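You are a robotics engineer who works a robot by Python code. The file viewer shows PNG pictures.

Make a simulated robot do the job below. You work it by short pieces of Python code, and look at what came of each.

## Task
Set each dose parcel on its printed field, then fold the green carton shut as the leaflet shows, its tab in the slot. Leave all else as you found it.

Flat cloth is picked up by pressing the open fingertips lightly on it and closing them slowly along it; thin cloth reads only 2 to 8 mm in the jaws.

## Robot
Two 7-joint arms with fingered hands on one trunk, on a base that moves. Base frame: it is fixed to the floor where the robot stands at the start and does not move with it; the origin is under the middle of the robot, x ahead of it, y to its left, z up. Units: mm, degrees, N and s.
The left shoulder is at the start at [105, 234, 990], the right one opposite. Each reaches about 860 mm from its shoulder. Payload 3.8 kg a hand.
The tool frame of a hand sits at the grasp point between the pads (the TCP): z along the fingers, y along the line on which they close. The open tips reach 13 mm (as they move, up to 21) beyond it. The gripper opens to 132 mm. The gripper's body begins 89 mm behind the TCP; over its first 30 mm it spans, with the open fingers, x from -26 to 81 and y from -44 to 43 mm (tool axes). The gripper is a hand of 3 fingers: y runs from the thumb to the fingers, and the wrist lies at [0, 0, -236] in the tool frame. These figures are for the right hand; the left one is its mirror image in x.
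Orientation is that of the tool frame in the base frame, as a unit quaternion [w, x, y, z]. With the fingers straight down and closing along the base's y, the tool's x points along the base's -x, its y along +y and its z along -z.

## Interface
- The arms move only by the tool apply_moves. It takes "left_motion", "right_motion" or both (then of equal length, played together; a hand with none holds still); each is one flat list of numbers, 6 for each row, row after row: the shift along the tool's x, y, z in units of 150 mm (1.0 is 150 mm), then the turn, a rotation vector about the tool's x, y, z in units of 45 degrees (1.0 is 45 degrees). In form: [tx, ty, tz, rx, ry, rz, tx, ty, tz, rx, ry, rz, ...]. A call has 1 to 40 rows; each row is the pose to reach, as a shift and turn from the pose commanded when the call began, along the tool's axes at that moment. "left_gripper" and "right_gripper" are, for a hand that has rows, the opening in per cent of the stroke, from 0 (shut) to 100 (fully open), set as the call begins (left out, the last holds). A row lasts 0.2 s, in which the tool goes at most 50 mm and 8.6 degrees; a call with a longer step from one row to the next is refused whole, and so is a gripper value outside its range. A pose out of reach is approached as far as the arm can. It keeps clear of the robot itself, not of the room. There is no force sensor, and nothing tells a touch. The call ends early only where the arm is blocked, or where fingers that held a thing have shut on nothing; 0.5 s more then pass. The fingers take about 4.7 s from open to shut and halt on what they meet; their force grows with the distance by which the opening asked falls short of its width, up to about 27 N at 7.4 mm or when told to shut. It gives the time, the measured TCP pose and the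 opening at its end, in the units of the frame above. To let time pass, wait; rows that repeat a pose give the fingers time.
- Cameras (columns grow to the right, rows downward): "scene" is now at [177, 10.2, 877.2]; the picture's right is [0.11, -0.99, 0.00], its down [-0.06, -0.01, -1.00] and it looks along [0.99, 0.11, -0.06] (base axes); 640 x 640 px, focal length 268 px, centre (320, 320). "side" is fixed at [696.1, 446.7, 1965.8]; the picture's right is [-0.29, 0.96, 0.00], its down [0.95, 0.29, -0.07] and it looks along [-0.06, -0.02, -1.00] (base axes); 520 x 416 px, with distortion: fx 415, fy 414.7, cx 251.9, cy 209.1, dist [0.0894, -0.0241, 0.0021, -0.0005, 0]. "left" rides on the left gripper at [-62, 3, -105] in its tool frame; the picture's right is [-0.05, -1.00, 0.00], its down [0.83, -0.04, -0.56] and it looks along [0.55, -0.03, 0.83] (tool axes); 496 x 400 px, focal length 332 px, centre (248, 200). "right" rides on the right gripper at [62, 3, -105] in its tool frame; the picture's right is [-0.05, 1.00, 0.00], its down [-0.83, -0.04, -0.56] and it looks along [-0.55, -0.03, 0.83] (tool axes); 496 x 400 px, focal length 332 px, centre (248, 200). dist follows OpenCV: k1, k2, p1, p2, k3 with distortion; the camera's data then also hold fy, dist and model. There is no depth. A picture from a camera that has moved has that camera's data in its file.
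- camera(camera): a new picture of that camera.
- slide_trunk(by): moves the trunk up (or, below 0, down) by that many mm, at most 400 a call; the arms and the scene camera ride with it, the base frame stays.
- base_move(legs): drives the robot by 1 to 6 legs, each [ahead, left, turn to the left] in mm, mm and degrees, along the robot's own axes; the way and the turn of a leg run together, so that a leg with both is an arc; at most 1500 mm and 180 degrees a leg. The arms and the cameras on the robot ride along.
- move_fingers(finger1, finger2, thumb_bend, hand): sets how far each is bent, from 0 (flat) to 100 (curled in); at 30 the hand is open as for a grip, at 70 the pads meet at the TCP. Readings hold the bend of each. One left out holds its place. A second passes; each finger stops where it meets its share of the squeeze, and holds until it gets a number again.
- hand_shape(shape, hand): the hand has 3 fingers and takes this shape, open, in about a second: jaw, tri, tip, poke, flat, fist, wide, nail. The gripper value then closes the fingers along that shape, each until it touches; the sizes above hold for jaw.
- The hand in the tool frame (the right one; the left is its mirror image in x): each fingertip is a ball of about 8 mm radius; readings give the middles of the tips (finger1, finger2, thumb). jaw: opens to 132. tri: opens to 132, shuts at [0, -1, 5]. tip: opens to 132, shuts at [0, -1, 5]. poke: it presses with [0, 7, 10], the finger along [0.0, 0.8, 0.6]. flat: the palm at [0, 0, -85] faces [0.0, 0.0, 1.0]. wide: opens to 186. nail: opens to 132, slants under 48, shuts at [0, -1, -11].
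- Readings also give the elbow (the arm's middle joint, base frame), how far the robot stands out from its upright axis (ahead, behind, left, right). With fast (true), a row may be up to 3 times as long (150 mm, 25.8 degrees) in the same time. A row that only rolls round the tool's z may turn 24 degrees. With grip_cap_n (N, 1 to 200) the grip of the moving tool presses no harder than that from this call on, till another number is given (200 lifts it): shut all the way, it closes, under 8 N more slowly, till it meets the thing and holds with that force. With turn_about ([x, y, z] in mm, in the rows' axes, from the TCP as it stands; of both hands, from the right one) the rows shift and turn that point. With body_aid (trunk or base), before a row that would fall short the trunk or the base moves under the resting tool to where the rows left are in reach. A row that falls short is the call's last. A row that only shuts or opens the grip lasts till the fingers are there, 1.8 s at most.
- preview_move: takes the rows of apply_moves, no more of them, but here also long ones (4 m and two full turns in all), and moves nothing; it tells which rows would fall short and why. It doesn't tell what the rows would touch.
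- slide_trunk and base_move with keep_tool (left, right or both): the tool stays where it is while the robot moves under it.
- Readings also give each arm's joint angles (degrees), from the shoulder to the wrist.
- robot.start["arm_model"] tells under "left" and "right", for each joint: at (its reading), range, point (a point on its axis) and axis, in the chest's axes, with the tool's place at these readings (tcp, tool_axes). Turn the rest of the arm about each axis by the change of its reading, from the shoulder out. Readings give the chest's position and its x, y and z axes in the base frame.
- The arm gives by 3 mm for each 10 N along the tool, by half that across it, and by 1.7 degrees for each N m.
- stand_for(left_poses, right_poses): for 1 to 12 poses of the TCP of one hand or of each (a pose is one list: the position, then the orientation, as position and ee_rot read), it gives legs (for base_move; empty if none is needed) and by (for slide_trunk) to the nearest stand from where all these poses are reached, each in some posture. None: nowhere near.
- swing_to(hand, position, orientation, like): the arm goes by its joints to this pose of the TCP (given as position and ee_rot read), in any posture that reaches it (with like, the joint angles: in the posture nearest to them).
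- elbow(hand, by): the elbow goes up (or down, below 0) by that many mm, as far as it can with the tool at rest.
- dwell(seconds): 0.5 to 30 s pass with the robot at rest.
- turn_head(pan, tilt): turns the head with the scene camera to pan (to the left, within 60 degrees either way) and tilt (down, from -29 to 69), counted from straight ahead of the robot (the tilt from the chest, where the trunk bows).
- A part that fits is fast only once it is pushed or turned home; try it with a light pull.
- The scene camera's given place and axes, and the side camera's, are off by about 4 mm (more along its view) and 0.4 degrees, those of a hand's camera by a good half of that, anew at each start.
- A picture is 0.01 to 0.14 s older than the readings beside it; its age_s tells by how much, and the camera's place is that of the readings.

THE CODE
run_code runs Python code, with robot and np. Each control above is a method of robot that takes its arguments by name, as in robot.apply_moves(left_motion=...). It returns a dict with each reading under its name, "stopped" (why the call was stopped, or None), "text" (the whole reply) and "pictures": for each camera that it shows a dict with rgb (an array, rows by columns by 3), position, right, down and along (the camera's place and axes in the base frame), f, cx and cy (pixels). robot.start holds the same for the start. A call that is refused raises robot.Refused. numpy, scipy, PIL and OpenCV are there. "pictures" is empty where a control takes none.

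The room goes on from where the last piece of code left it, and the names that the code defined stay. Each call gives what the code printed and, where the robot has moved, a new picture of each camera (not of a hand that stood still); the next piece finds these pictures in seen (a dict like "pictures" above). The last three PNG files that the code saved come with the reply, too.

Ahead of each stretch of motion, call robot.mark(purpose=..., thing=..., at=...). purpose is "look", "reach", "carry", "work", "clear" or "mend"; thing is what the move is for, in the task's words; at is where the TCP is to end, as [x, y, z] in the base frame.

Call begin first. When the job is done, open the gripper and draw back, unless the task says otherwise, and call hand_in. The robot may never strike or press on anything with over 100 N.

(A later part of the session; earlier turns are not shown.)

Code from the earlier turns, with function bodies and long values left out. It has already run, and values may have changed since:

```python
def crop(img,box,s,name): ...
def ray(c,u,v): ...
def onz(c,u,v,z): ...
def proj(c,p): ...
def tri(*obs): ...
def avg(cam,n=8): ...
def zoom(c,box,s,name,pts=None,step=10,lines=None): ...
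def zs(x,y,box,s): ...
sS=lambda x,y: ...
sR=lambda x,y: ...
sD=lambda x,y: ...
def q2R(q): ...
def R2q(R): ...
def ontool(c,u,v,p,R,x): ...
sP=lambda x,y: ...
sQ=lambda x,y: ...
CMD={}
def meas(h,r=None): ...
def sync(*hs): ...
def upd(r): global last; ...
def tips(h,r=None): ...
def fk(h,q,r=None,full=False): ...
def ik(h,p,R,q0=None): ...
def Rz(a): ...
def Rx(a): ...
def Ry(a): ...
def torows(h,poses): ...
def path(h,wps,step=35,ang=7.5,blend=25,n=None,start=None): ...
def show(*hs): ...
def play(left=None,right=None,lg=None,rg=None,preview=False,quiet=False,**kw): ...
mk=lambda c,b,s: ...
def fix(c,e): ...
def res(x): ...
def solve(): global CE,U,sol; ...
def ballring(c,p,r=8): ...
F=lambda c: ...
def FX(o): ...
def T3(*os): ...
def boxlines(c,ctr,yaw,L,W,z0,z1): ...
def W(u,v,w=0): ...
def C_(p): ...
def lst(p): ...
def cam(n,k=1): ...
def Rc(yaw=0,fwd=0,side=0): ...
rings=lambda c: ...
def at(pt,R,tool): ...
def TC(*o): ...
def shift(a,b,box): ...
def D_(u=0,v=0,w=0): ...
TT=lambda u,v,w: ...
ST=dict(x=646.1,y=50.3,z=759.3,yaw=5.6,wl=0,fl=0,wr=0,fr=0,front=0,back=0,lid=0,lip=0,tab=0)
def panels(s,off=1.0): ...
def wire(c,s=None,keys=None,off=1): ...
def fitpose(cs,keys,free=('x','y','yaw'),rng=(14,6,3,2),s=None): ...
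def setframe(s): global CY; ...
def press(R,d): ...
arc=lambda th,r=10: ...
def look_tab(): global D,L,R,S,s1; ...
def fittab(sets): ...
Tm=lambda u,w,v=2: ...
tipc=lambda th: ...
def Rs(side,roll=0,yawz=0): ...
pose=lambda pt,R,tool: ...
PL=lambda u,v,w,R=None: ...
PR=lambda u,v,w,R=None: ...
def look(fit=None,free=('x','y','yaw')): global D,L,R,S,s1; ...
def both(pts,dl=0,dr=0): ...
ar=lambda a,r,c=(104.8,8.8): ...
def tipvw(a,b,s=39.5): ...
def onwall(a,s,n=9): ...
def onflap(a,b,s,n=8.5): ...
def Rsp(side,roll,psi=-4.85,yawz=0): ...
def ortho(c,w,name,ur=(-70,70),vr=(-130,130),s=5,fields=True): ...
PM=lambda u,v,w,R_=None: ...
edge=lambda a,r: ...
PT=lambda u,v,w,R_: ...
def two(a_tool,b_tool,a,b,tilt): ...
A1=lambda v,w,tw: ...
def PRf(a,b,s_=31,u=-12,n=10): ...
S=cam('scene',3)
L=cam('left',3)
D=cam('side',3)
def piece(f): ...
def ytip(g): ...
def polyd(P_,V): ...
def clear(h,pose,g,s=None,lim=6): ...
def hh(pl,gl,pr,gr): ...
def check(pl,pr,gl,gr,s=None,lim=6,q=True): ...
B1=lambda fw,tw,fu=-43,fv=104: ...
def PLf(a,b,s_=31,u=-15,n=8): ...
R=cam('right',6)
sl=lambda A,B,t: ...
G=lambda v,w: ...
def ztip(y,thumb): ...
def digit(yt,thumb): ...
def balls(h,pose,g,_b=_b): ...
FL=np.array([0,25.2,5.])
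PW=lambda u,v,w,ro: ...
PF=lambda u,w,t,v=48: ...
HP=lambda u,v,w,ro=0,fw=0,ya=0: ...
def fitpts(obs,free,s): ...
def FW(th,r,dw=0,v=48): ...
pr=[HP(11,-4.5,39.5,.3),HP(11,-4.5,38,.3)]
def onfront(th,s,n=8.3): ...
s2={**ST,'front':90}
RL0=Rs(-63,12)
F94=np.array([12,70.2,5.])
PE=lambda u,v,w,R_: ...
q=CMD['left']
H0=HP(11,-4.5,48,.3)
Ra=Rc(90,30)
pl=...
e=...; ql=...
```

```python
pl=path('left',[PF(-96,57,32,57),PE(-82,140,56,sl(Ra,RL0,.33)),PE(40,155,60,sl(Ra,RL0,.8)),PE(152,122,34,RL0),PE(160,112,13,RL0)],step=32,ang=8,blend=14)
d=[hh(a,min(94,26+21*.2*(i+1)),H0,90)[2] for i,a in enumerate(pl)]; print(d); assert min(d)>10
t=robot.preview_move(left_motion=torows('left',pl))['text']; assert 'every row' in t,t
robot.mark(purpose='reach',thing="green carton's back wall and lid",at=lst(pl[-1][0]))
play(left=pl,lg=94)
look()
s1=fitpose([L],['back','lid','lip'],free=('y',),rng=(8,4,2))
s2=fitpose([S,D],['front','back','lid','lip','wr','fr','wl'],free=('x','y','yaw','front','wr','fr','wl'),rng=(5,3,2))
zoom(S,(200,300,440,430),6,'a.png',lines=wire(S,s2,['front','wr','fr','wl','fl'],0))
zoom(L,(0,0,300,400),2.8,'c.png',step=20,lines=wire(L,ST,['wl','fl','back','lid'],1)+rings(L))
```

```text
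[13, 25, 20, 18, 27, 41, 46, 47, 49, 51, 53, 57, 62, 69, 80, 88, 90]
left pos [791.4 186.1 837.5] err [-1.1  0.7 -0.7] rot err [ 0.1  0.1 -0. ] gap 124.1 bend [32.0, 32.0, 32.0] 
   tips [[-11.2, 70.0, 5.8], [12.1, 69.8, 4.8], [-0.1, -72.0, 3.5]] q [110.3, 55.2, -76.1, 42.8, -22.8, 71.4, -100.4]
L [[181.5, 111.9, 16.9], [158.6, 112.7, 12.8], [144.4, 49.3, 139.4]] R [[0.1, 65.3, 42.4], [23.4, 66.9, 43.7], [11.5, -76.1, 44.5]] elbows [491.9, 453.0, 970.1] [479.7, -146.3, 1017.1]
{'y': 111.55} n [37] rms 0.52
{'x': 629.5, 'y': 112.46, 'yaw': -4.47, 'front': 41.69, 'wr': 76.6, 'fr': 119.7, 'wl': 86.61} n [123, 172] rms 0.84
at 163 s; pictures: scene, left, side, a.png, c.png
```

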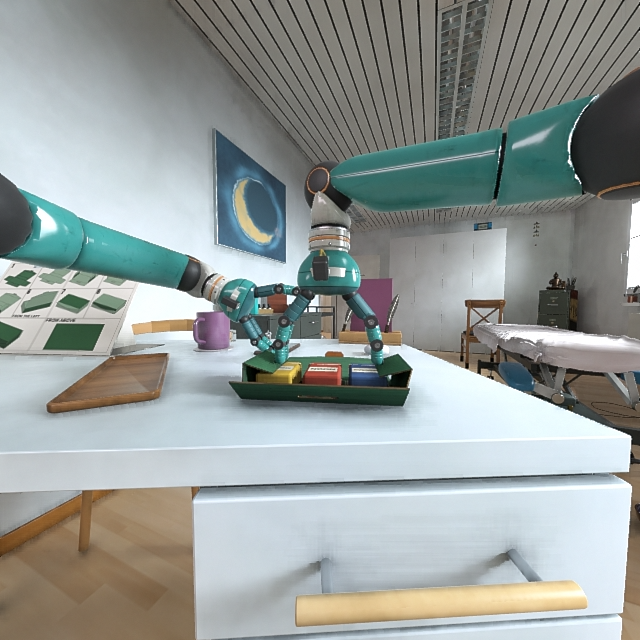

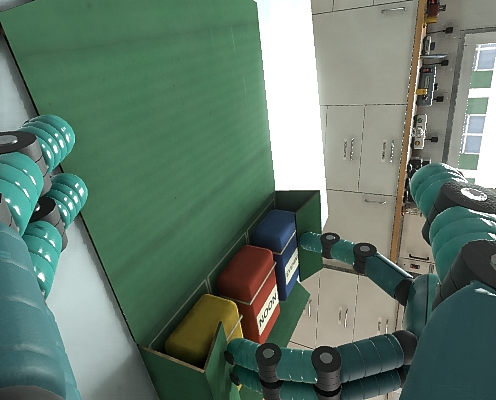

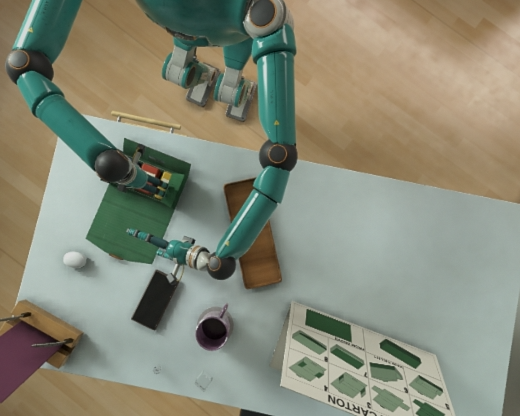

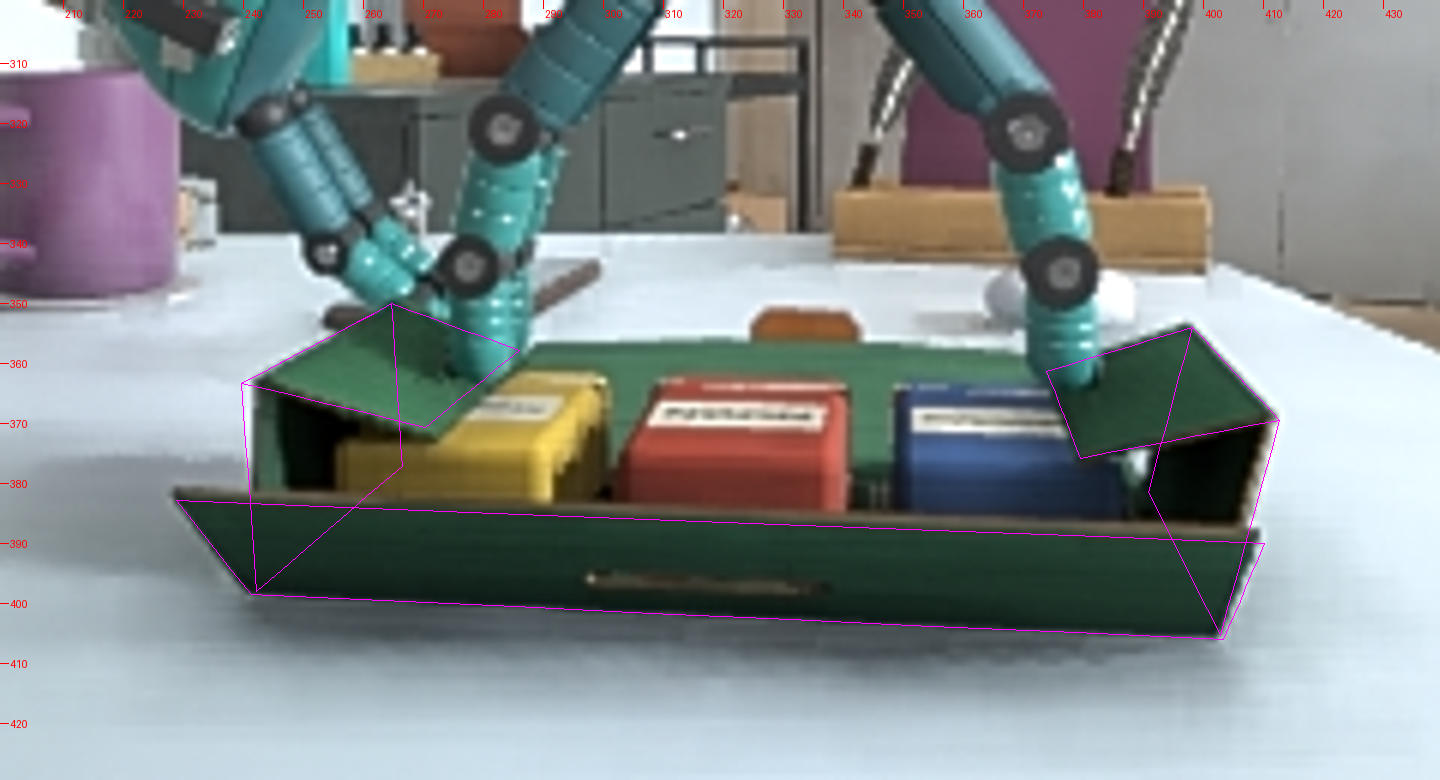

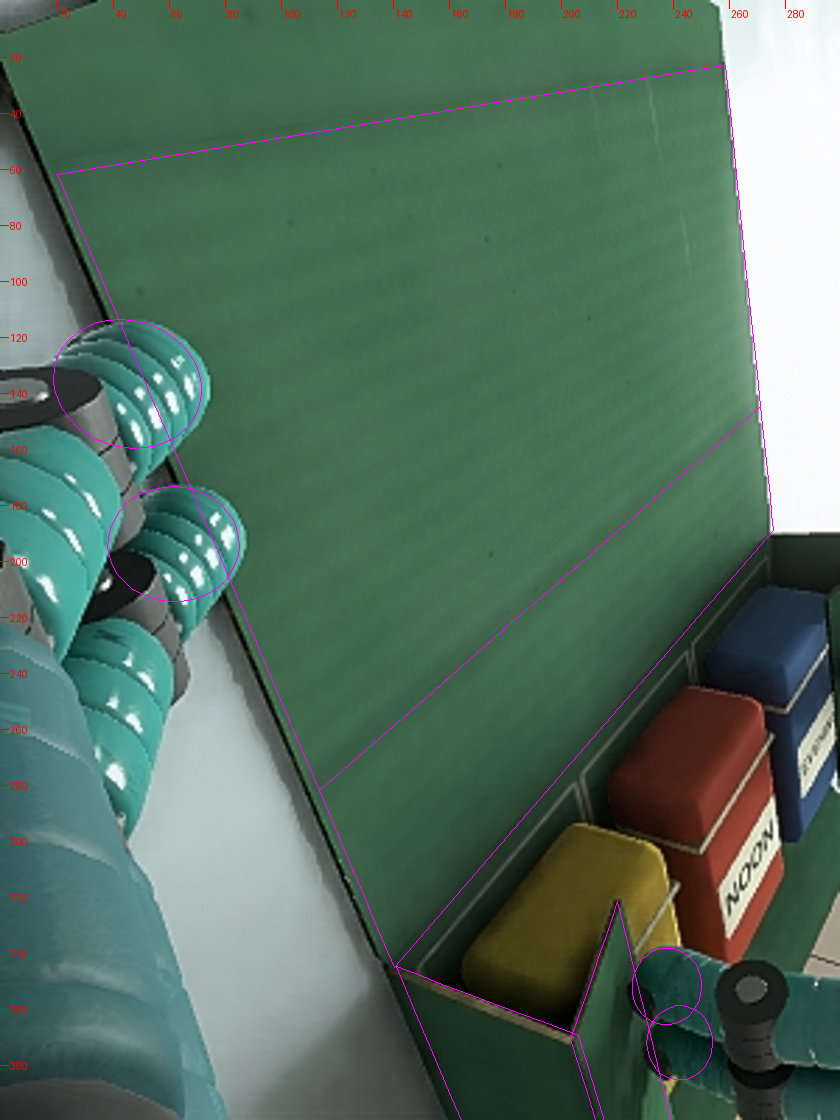

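```python
ST.update(front=43,wl=91,fl=109.5,wr=78,fr=121)
def onback(th,r,n):
    a=np.radians(th); return 51.7+r*np.cos(a)+n*np.sin(a),1+r*np.sin(a)-n*np.cos(a)
def LE(th,v=100.5):
    u,w=onback(th,108.3,-6.2); return PE(u,v,w,Rs(-63,12+.92*th))
pl=[PE(160,110.5,8.5,RL0),PE(160,108.5,5.7,RL0),PE(160,104.5,5.6,RL0),PE(160,101.2,5.6,RL0),PE(160,100.6,5.8,RL0)]+[LE(a) for a in(.3,1.3,3,5.5,9.5,14.5,20,26)]
robot.mark(purpose='work',thing="green carton's back wall",at=lst(pl[-1][0]))
play(left=pl)
look(); print('cmd ball',C_(CMD['left'][0]+CMD['left'][1]@F94))
s2=fitpose([S,D],['front','wr','fr','wl','fl'],free=('x','y','yaw'),rng=(5,3,2))
zoom(S,(200,270,440,430),6,'a.png',lines=wire(S,{**ST,'back':25},['front','wr','fr','wl','fl','lid','lip'],0))
```

```text
left pos [750.8 178.1 873.9] err [-0.7  1.3  1. ] rot err [ 0.5 -0.2  0.5] gap 125.0 bend [32.0, 31.0, 32.0] 
   tips [[-11.2, 70.0, 5.8], [11.8, 72.1, 5.7], [-0.1, -72.0, 3.5]] q [104.9, 72.9, -71.1, 79.8, -25.0, 43.6, -112.8]
L [[164.3, 101.7, 68.9], [146.8, 102.8, 53.9], [80.8, 37.7, 164.9]] R [[0.1, 65.4, 42.6], [23.5, 66.9, 43.8], [11.3, -76.1, 44.2]] elbows [442.6, 538.6, 986.1] [482.5, -144.3, 1016.5]
cmd ball [146.3 100.5  54. ]
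{'x': 628.61, 'y': 112.16, 'yaw': -4.77} n [100, 58] rms 0.77
at 166 s; pictures: scene, left, side, a.png
```

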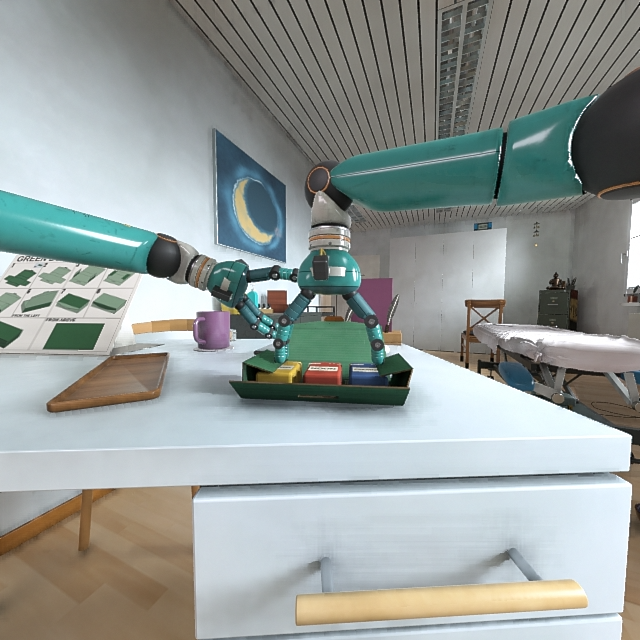

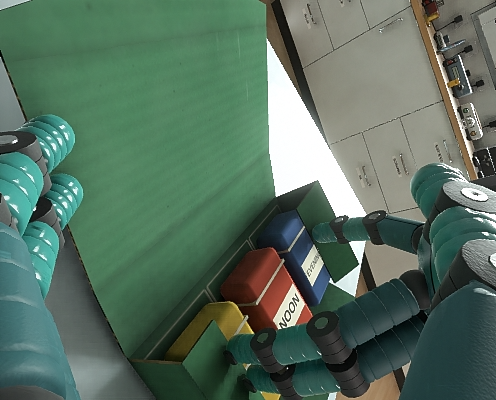

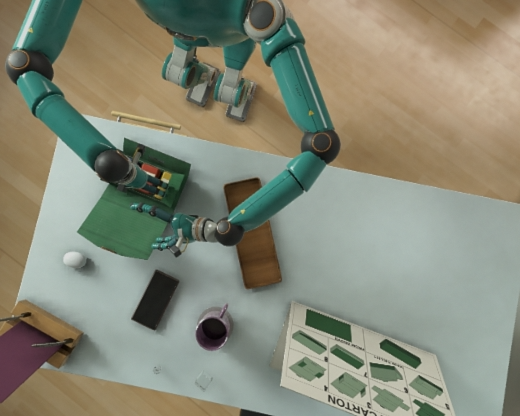

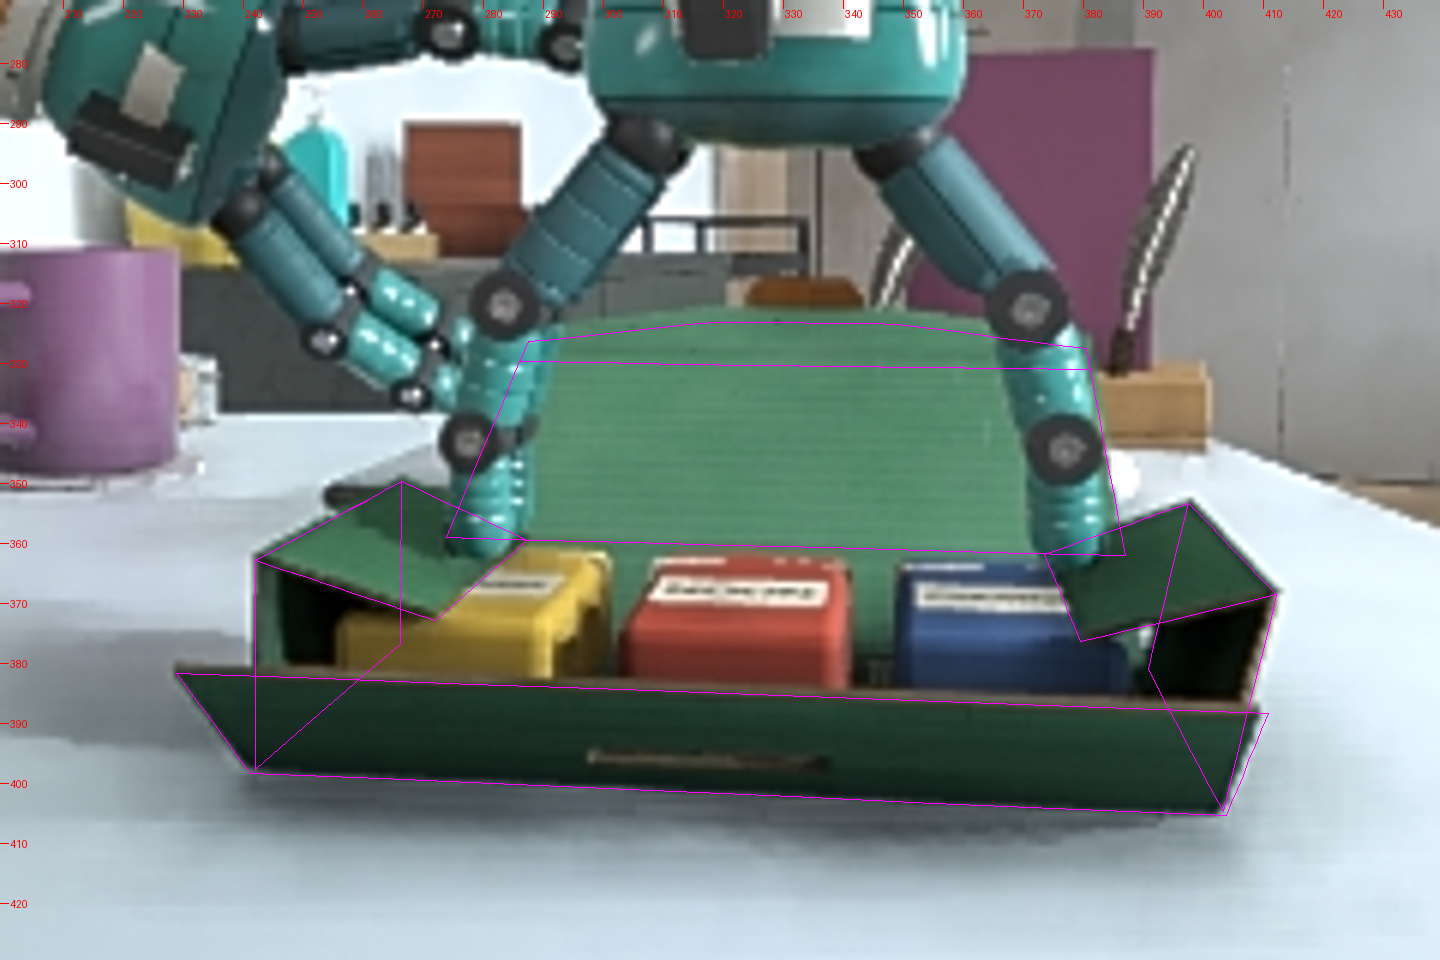

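```python
s2=fitpose([S,D,L],['front','back','lid','lip'],free=('x','y','yaw','back','lid'),s={**ST,'back':26},rng=(5,3,2))
setframe({'x':628.6,'y':112.3,'yaw':-4.8})
FNw=np.array([12,68.3,5.]); THw=np.array([0,-69.4,4.2])
q=CMD['right']; print([lst(C_(q[0]+q[1]@t)) for t in(FNw,THw)])
def HT(t,dv,dw):
    k=np.radians(t); return two(FNw,THw,(-1.5-7.5*k,64+dv,42.3+dw),(11.5-8.5*k,-73.7+dv,43.6+dw),t)
pr=[HT(0,0,-2),HT(3,-.3,3.5)]+[HT(t,dv,4) for t,dv in[(10,-1),(18,-2),(26,-2.5),(34,-2.5),(42,-2.5),(50,-2.5),(57,-2.5),(61,-2.5)]]+[HT(62,-2.5,0)]
e=HT(62,-2.5,-1); pr+=[(e[0]+press(e[1],3),e[1])]
RL1=Rs(-68,12)
pl=path('left',[PE(150,113,48,Rs(-63,32)),PE(168,117,20,Rs(-66,17)),PE(172,112,10.5,RL1),PE(172,94,10.5,RL1)],step=14,ang=6,blend=4,n=12)
check(pl,pr,94,90,s={'back':11},lim=3)
play(left=pl,right=pr,preview=True)
```

```text
{'x': 628.76, 'y': 112.84, 'yaw': -4.72, 'back': 19.32, 'lid': 9.85} n [22, 141, 39] rms 0.6
Traceback (most recent call last):
  File "code102", line 3, in <module>
    setframe({'x':628.6,'y':112.3,'yaw':-4.8})
    ~~~~~~~~^^^^^^^^^^^^^^^^^^^^^^^^^^^^^^^^^^
  File "code32", line 4, in setframe
    ST.update(s); CO[:]=[s['x'],s['y'],s['z']]; CY=s['yaw']
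                                       ~^^^^^
KeyError: 'z'
at 166 s; pictures: none, as the robot has not moved
```

```python
setframe({'x':628.7,'y':112.6,'z':759.3,'yaw':-4.74})
FNw=np.array([12,68.3,5.]); THw=np.array([0,-69.4,4.2])
q=CMD['right']; print([lst(C_(q[0]+q[1]@t)) for t in(FNw,THw)],np.round(C_(tips('right')),1),C_(CMD['left'][0]+CMD['left'][1]@F94))
def HT(t,dv=0,dw=0,f=0):
    k=np.radians(t); p,R_=two(FNw,THw,(-1.7-7.5*k,63.8+dv,42.6+dw),(11.5-8.5*k,-73.9+dv,43.0+dw),t)
    return p+press(R_,f*(.3*np.cos(k)**2+.15*np.sin(k)**2)),R_
print([lst(C_(HT(0,f=31)[0]+HT(0)[1]@t)) for t in(FNw,THw)])
pr=[HT(t,f=f) for t,f in[(4,29),(11,27),(19,26),(27,26),(35,26),(42,26),(46,26)]]
def LE(th,v=100.5,ro=None):
    u,w=onback(th,108,-6.2); return PE(u,v,w,Rs(-63,12+.92*th if ro is None else ro))
pl=[LE(a,v,ro) for a,v,ro in[(26.5,101.5,36),(28,101.2,37),(31,101,39.5),(35,100.8,43),(40,100.6,47.5),(45,100.5,52),(48,100.5,54.5)]]
check(pl,[HT(t) for t in(4,11,19,27,35,42,46)],94,90,s={'back':0},lim=0)
play(left=pl,right=pr,preview=True)
```

```text
[[-1.9, 63.7, 33.4], [11.5, -73.8, 33.4]] [[ -0.8  65.3  42.6]
 [ 22.6  67.1  43.8]
 [ 11.8 -76.   44.2]] [145.1 101.9  54. ]
[[-1.7, 63.8, 33.3], [11.5, -73.8, 33.7]]
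0 ('th0t', 'box', 35) L {} R {} 
1 ('th0t', 'box', 46) L {} R {} 
2 ('th0t', 'box', 54) L {} R {} 
3 ('th0t', 'box', 60) L {} R {} 
4 ('th0t', 'box', 63) L {} R {} 
5 ('th0t', 'box', 65) L {} R {} 
6 ('th0t', 'box', 65) L {} R {} 
q [  94.   81.  -61.   98.  -23.   30. -130.] [124.  39. -83. 115.  46. -91.  17.]
every row is in reach
left fingertips at the last pose, as now bent (base frame): [[769.0, 202.0, 864.0], [757.0, 204.0, 844.0], [654.0, 148.0, 928.0]]
right fingertips at the last pose, as now bent (base frame): [[629.0, 177.0, 797.0], [645.0, 176.0, 814.0], [629.0, 35.0, 798.0]]
at 166 s; pictures: scene, side
```

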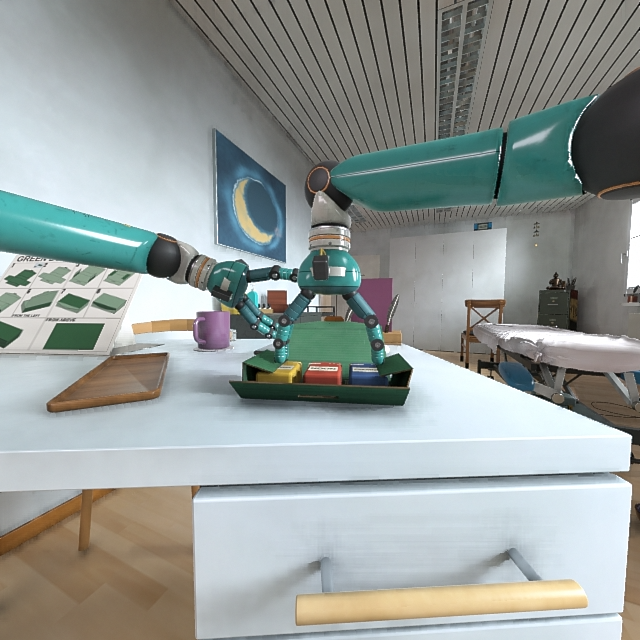

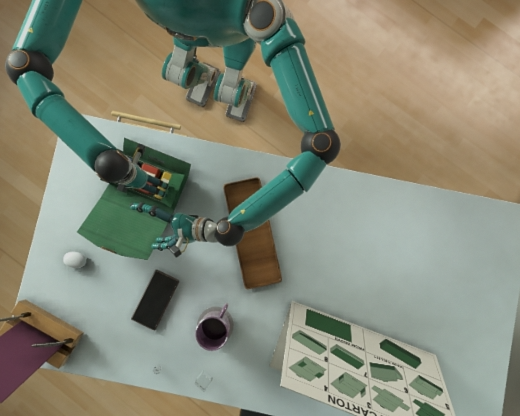

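```python
robot.mark(purpose='work',thing="green carton's back wall",at=lst(pl[-1][0]))
play(left=pl,right=pr)
look(); print('cmd ball',C_(CMD['left'][0]+CMD['left'][1]@F94))
s2=fitpose([S,D,L,R],['front','back','lid','lip'],free=('x','y','yaw','back','lid'),s={**ST,'back':42,'lid':9},rng=(8,4,2))
zoom(S,(200,250,440,430),5.5,'a.png',lines=wire(S,s2,['front','wr','fr','wl','fl','lid','lip'],0))
zoom(L,(0,0,496,400),2.4,'b.png',lines=wire(L,s2,['wr','fr','wl','fl','back','lid'],1))
```

```text
left pos [707.4 178.6 893. ] err [-0.6 -0.8  0.9] rot err [ 0.3 -0.1 -0. ] gap 124.0 bend [32.0, 33.0, 32.0] 
   tips [[-11.2, 70.0, 5.8], [12.0, 70.0, 4.9], [-0.1, -72.0, 3.5]] q [93.8, 81.0, -60.8, 97.8, -24.2, 30.0, -129.2]
right pos [629.9 107.3 809.4] err [ 0.3 -0.5  5.6] rot err [-0.3 -0.4  0.1] gap 119.6 bend [33.0, 33.0, 34.0] 
   tips [[11.6, 69.2, 5.7], [-11.9, 67.7, 4.5], [-0.7, -71.2, 2.5]] q [126.2, 38.9, -85.4, 114.8, 47.0, -89.0, 17.9]
L [[132.5, 99.0, 105.3], [118.7, 99.9, 86.7], [22.0, 36.3, 169.8]] R [[-4.8, 64.4, 41.9], [10.7, 62.4, 59.6], [6.5, -76.1, 44.7]] elbows [400.9, 578.3, 978.9] [477.7, -186.6, 1024.9]
cmd ball [119.4 100.5  85.4]
{'x': 628.35, 'y': 114.07, 'yaw': -4.12, 'back': 53.19, 'lid': -818.1} n [35, 61, 25, 34] rms 0.96
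at 168 s; pictures: scene, right, left, side, a.png, b.png
```

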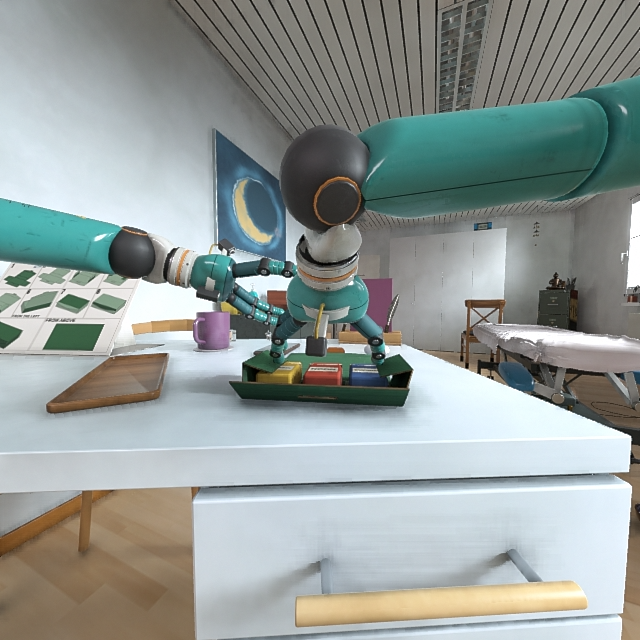

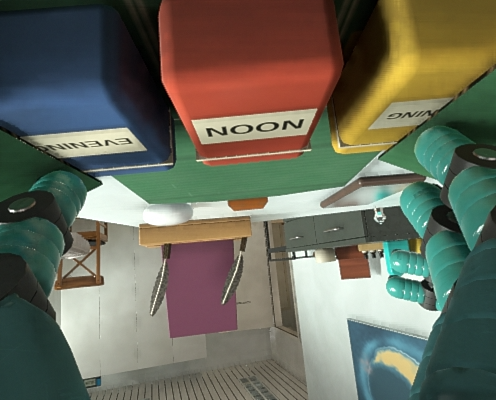

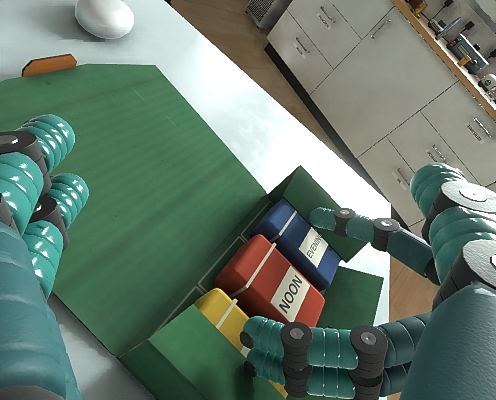

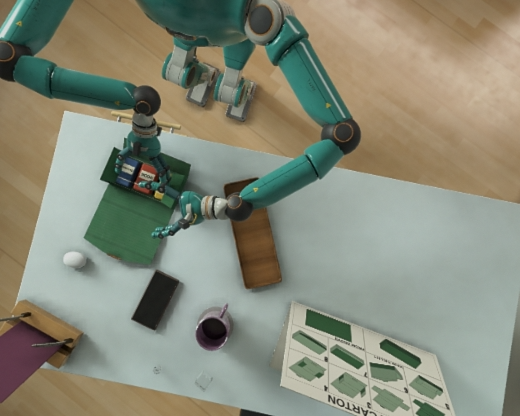

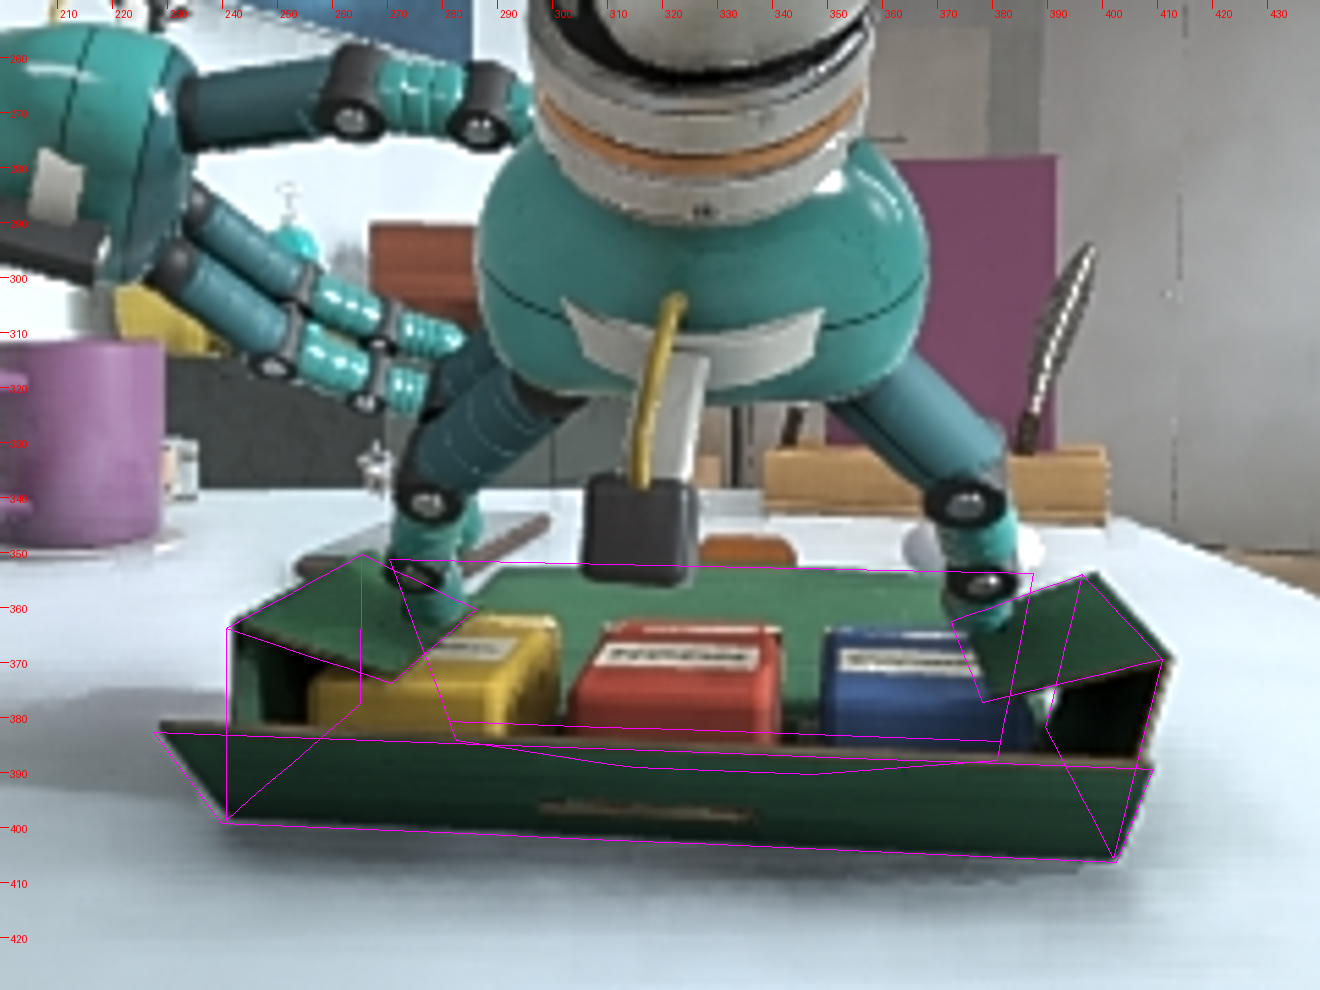

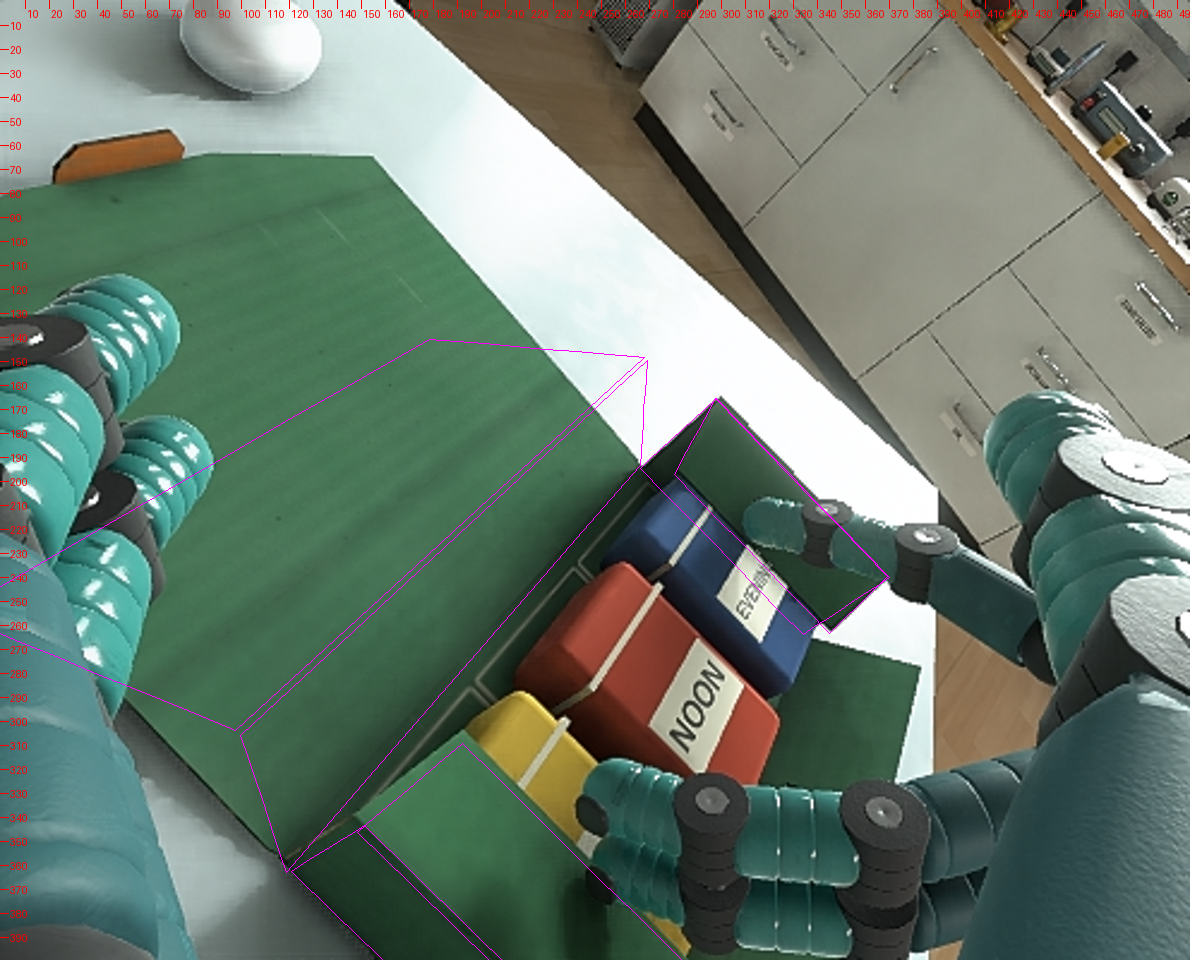

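```python
s2=fitpose([S,D,L,R],['front','back','lid','lip'],free=('x','y','yaw','back'),s={**ST,'back':3.5,'lid':0},rng=(6,3,2))
s3=fitpose([S,D],['front','back','lid','lip'],free=('x','y','yaw','back'),s={**ST,'back':3.5,'lid':0},rng=(6,3,2))
s4=fitpose([S,L],['wl','fl','wr','fr'],free=('wl','fl','wr','fr'),s=s3,rng=(4,2))
zoom(L,(0,0,496,400),2.4,'b.png',lines=wire(L,s4,['wr','fr','wl','fl','back','lid','lip','front'],1))
zoom(R,(0,80,496,300),3,'c.png',lines=wire(R,s4,['fr','fl','back','lid','lip','tab'],1))
```

```text
{'x': 628.83, 'y': 112.29, 'yaw': -4.91, 'back': 3.51} n [53, 95, 76, 59] rms 0.83
{'x': 629.03, 'y': 112.58, 'yaw': -5.0, 'back': 4.96} n [58, 96] rms 0.9
{'wl': 86.05, 'fl': 87.65, 'wr': 75.43, 'fr': 124.98} n [80, 44] rms 0.72
at 168 s; pictures: b.png, c.png
```

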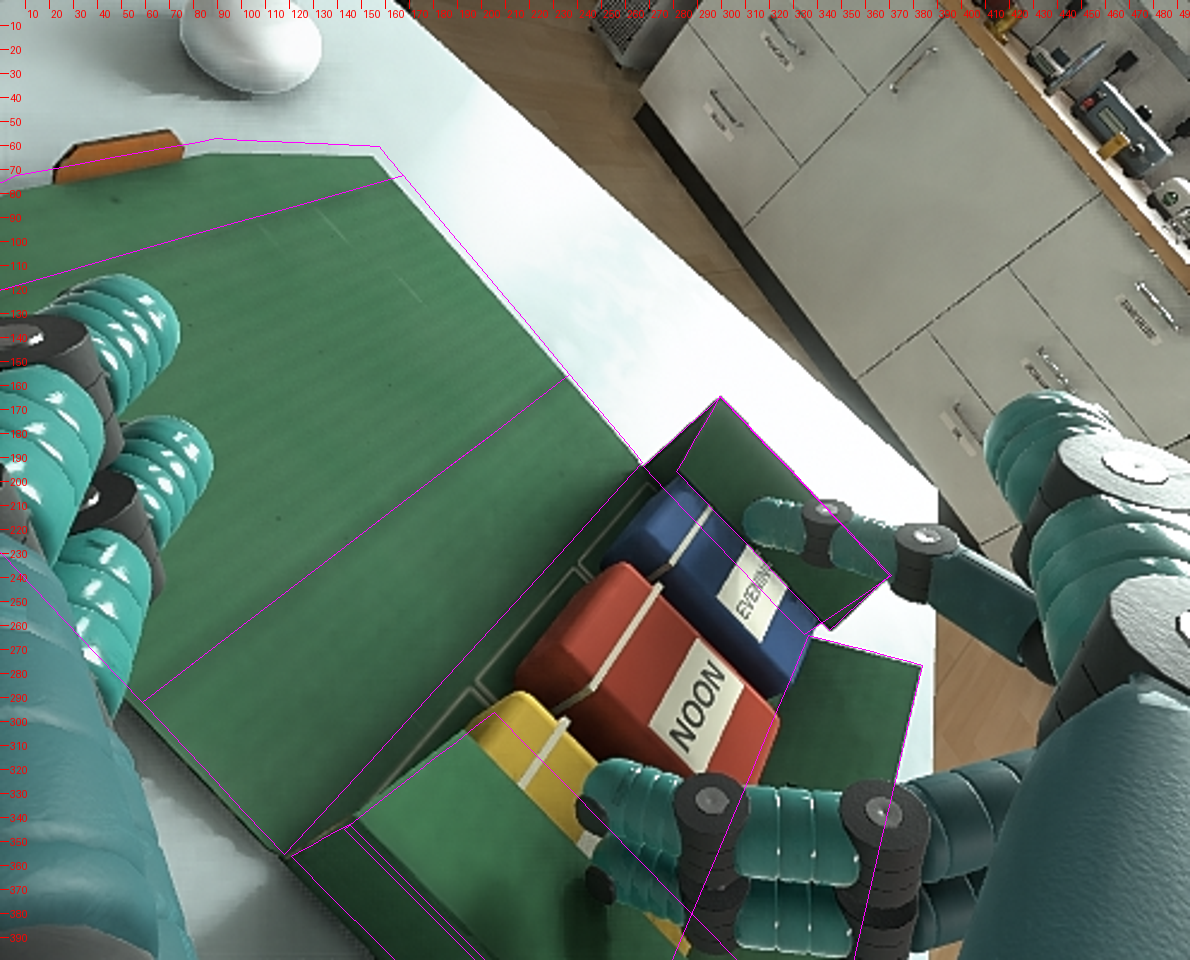

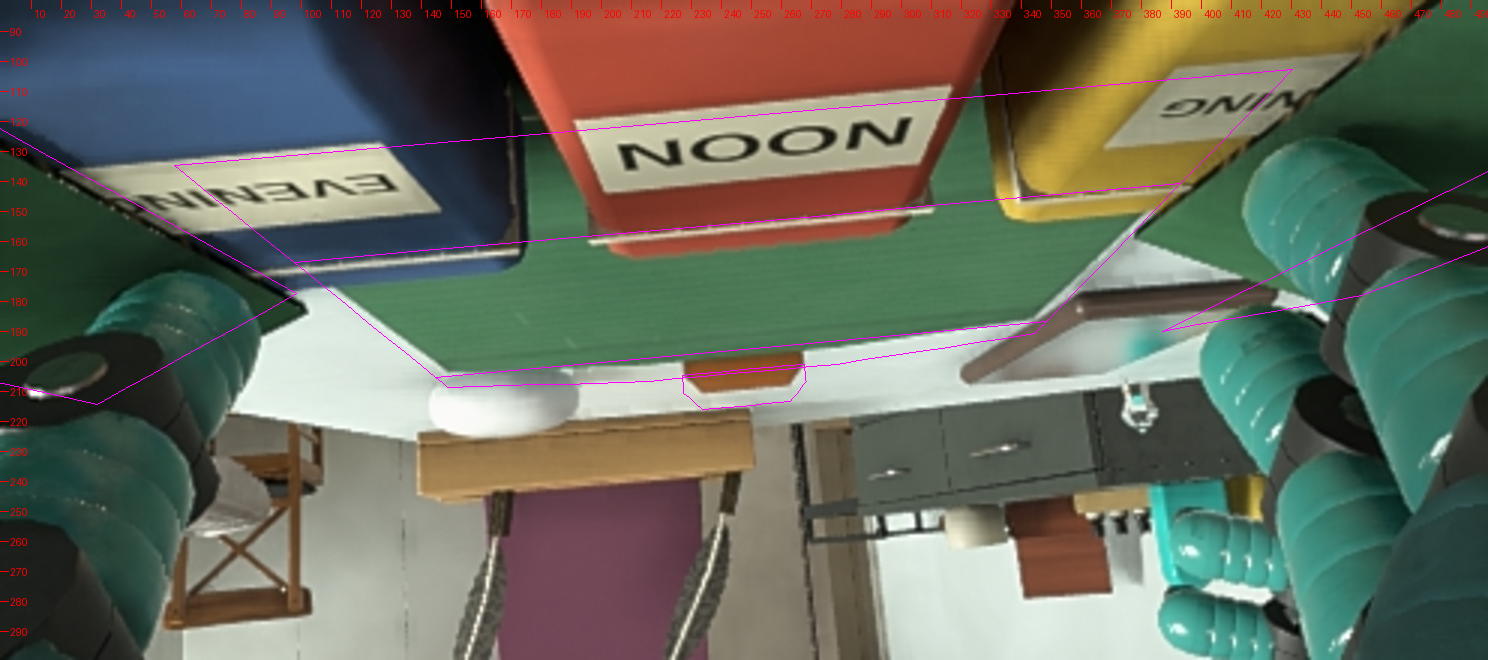

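```python
setframe({'x':628.85,'y':112.35,'z':759.3,'yaw':-4.92}); ST.update(back=3,lid=0,wl=92,fl=108.5,wr=77,fr=122)
RL0=Rs(-61,17,12)
def LE2(th,v,ti):
    u,w=onback(th,143,1.8); return PE(u,v,w,Rs(-ti,17,12))
pl=path('left',[PE(180,122,40,sl(CMD['left'][1],RL0,.8)),PE(194.6,117,11,RL0)],step=26,blend=10)
pl+=[PE(194.6,113,6.6,RL0),PE(194.6,108,6.4,RL0),PE(194.6,104,6.4,RL0)]
pl+=[LE2(*a) for a in[(3.8,103.3,62),(6.5,103,64),(11,102.7,67),(17,102.3,70),(24,101.9,73),(31,101.5,75),(38,101.1,77),(45,100.7,78),(50,100.4,78)]]
t=robot.preview_move(left_motion=torows('left',pl))['text']; print(t); assert 'every row' in t
robot.mark(purpose='mend',thing="green carton's back wall",at=lst(pl[-1][0]))
play(left=pl)
look(); print('cmd ball',C_(CMD['left'][0]+CMD['left'][1]@F94))
s2={**ST,'back':44,'lid':9}
zoom(S,(200,230,440,430),5,'a.png',lines=wire(S,s2,['front','wr','fr','wl','fl','lid','lip'],0))
zoom(L,(0,0,496,400),2.4,'b.png',lines=wire(L,s2,['wr','fr','wl','fl','back','lid'],1))
```

```text
every row is in reach
left fingertips at the last pose, as now bent (base frame): [[804.0, 203.0, 876.0], [781.0, 200.0, 869.0], [756.0, 168.0, 1005.0]]
left pos [775.1 188.1 939.1] err [ 0.8 -1.1  0.2] rot err [ 0.2 -0.1  0. ] gap 124.2 bend [32.0, 34.0, 32.0] 
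   tips [[-11.2, 70.0, 5.8], [12.0, 67.1, 5.8], [-0.1, -72.0, 3.5]] q [106.8, 70.3, -68.5, 68.8, -12.5, 52.8, -99.5]
L [[167.9, 103.4, 116.5], [145.5, 98.0, 112.4], [123.1, 65.6, 246.4]] R [[-5.2, 63.7, 41.8], [11.2, 62.3, 59.7], [6.9, -75.4, 42.5]] elbows [453.3, 524.9, 990.7] [477.3, -188.6, 1018.1]
cmd ball [145.  100.4 109.4]
at 173 s; pictures: scene, left, side, a.png, b.png
```

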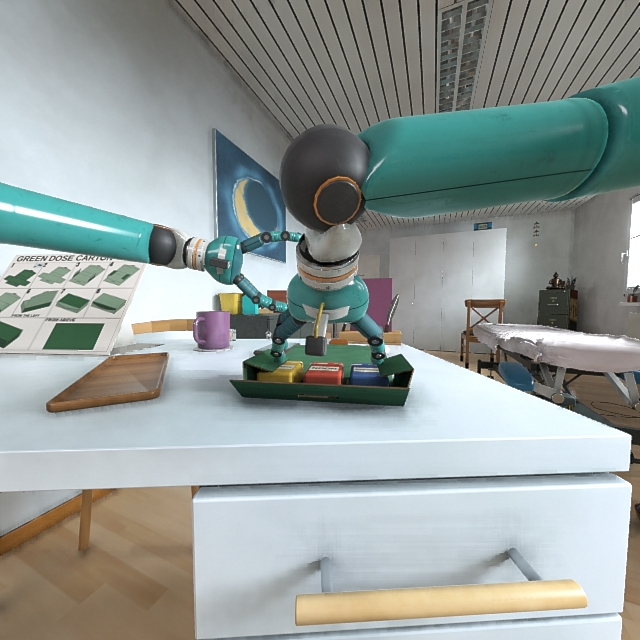

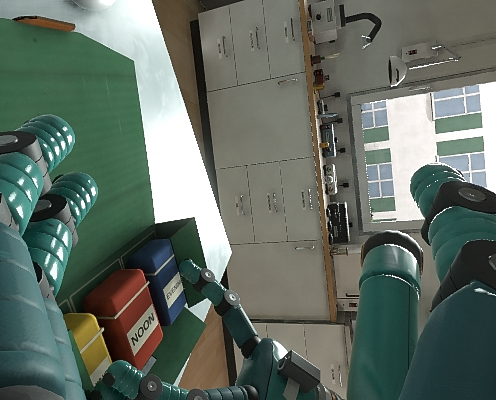

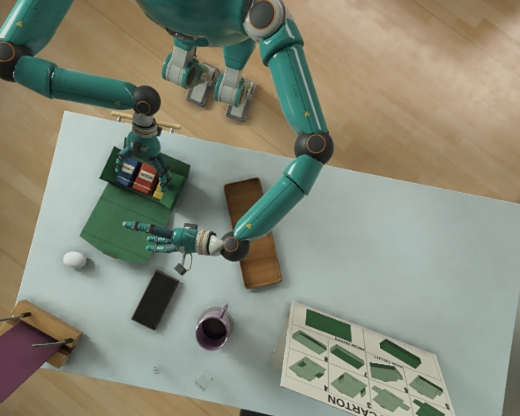

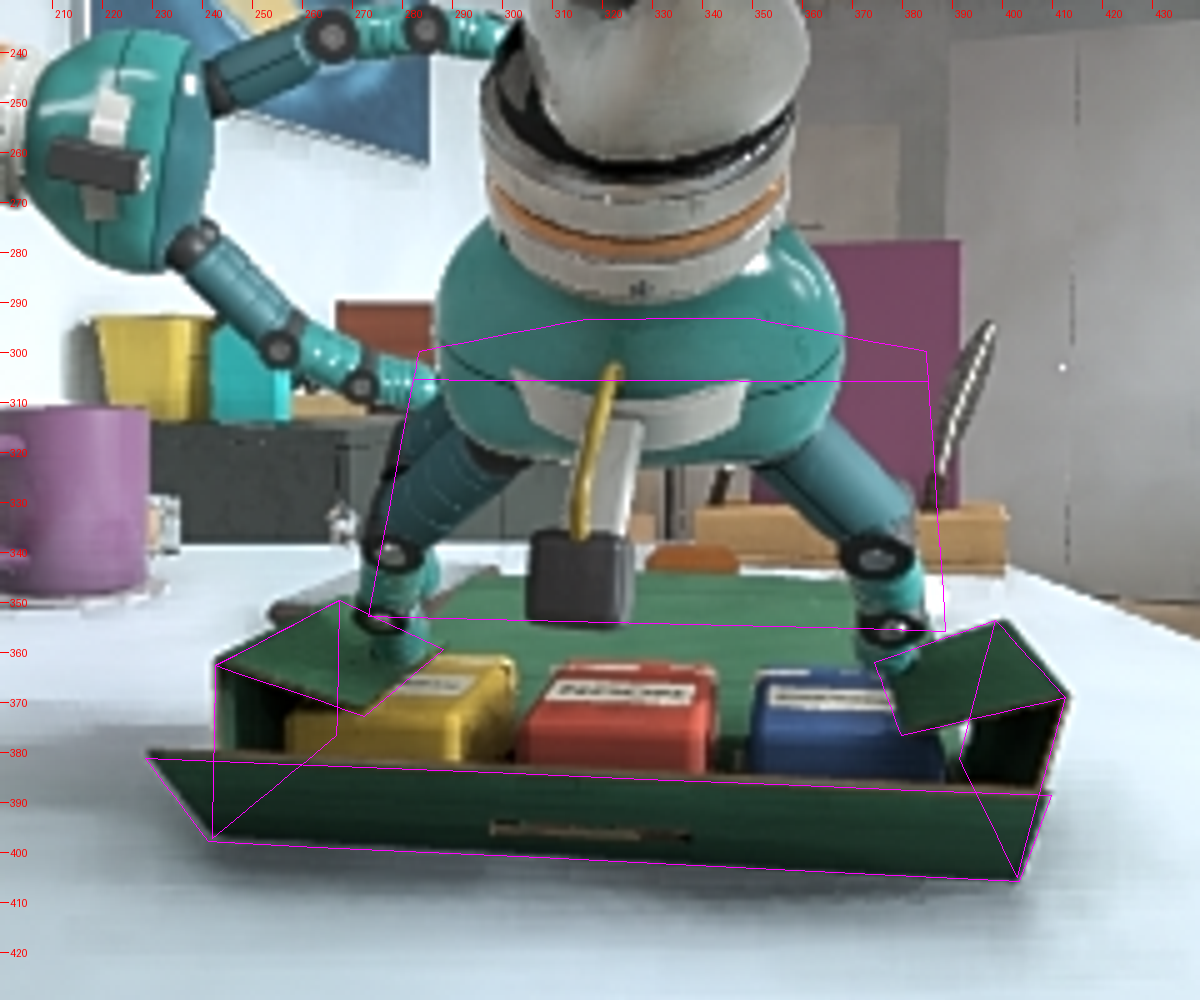

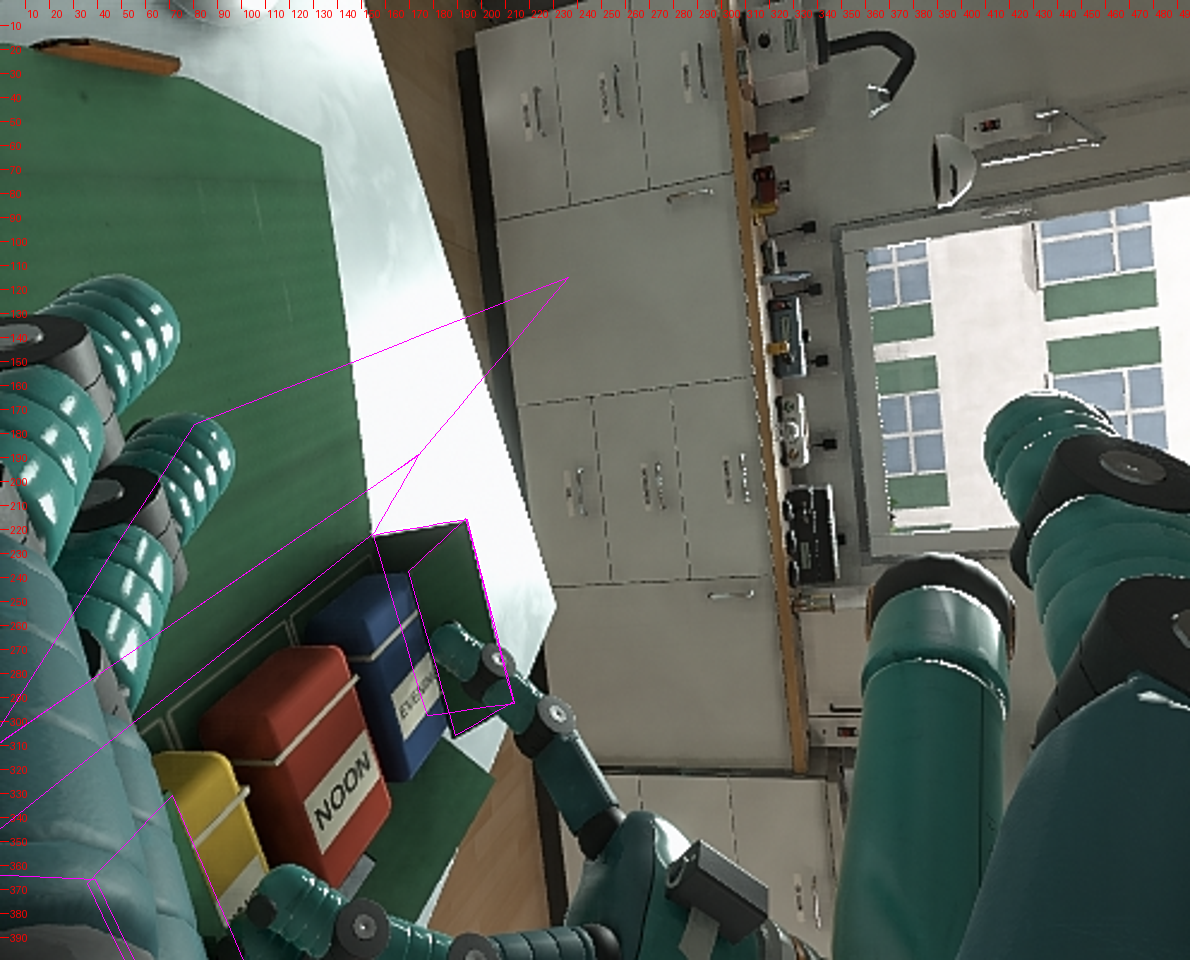

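```python
s2=fitpose([S,D,L,R],['front','back','lid','lip'],free=('x','y','yaw','back'),s={**ST,'back':9,'lid':0,'yaw':-5.6},rng=(6,3,2))
s3=fitpose([S,D,L,R],['front','back','lid','lip'],free=('x','y','yaw','back','lid'),s=s2,rng=(3,2))
zoom(S,(215,335,315,405),13,'a.png',lines=wire(S,s3,['front','wl','fl'],-1))
zoom(S,(330,335,430,410),13,'b.png',lines=wire(S,s3,['front','wr','fr'],-1))
zoom(R,(0,0,496,300),3,'c.png',lines=wire(R,s3,['fr','fl','back','lid','lip','tab'],1))
```

```text
{'x': 628.63, 'y': 112.07, 'yaw': -6.32, 'back': 9.21} n [23, 92, 65, 49] rms 1.01
{'x': 628.64, 'y': 111.92, 'yaw': -6.39, 'back': 8.4, 'lid': 1.1} n [23, 92, 65, 46] rms 0.98
at 173 s; pictures: a.png, b.png, c.png
```

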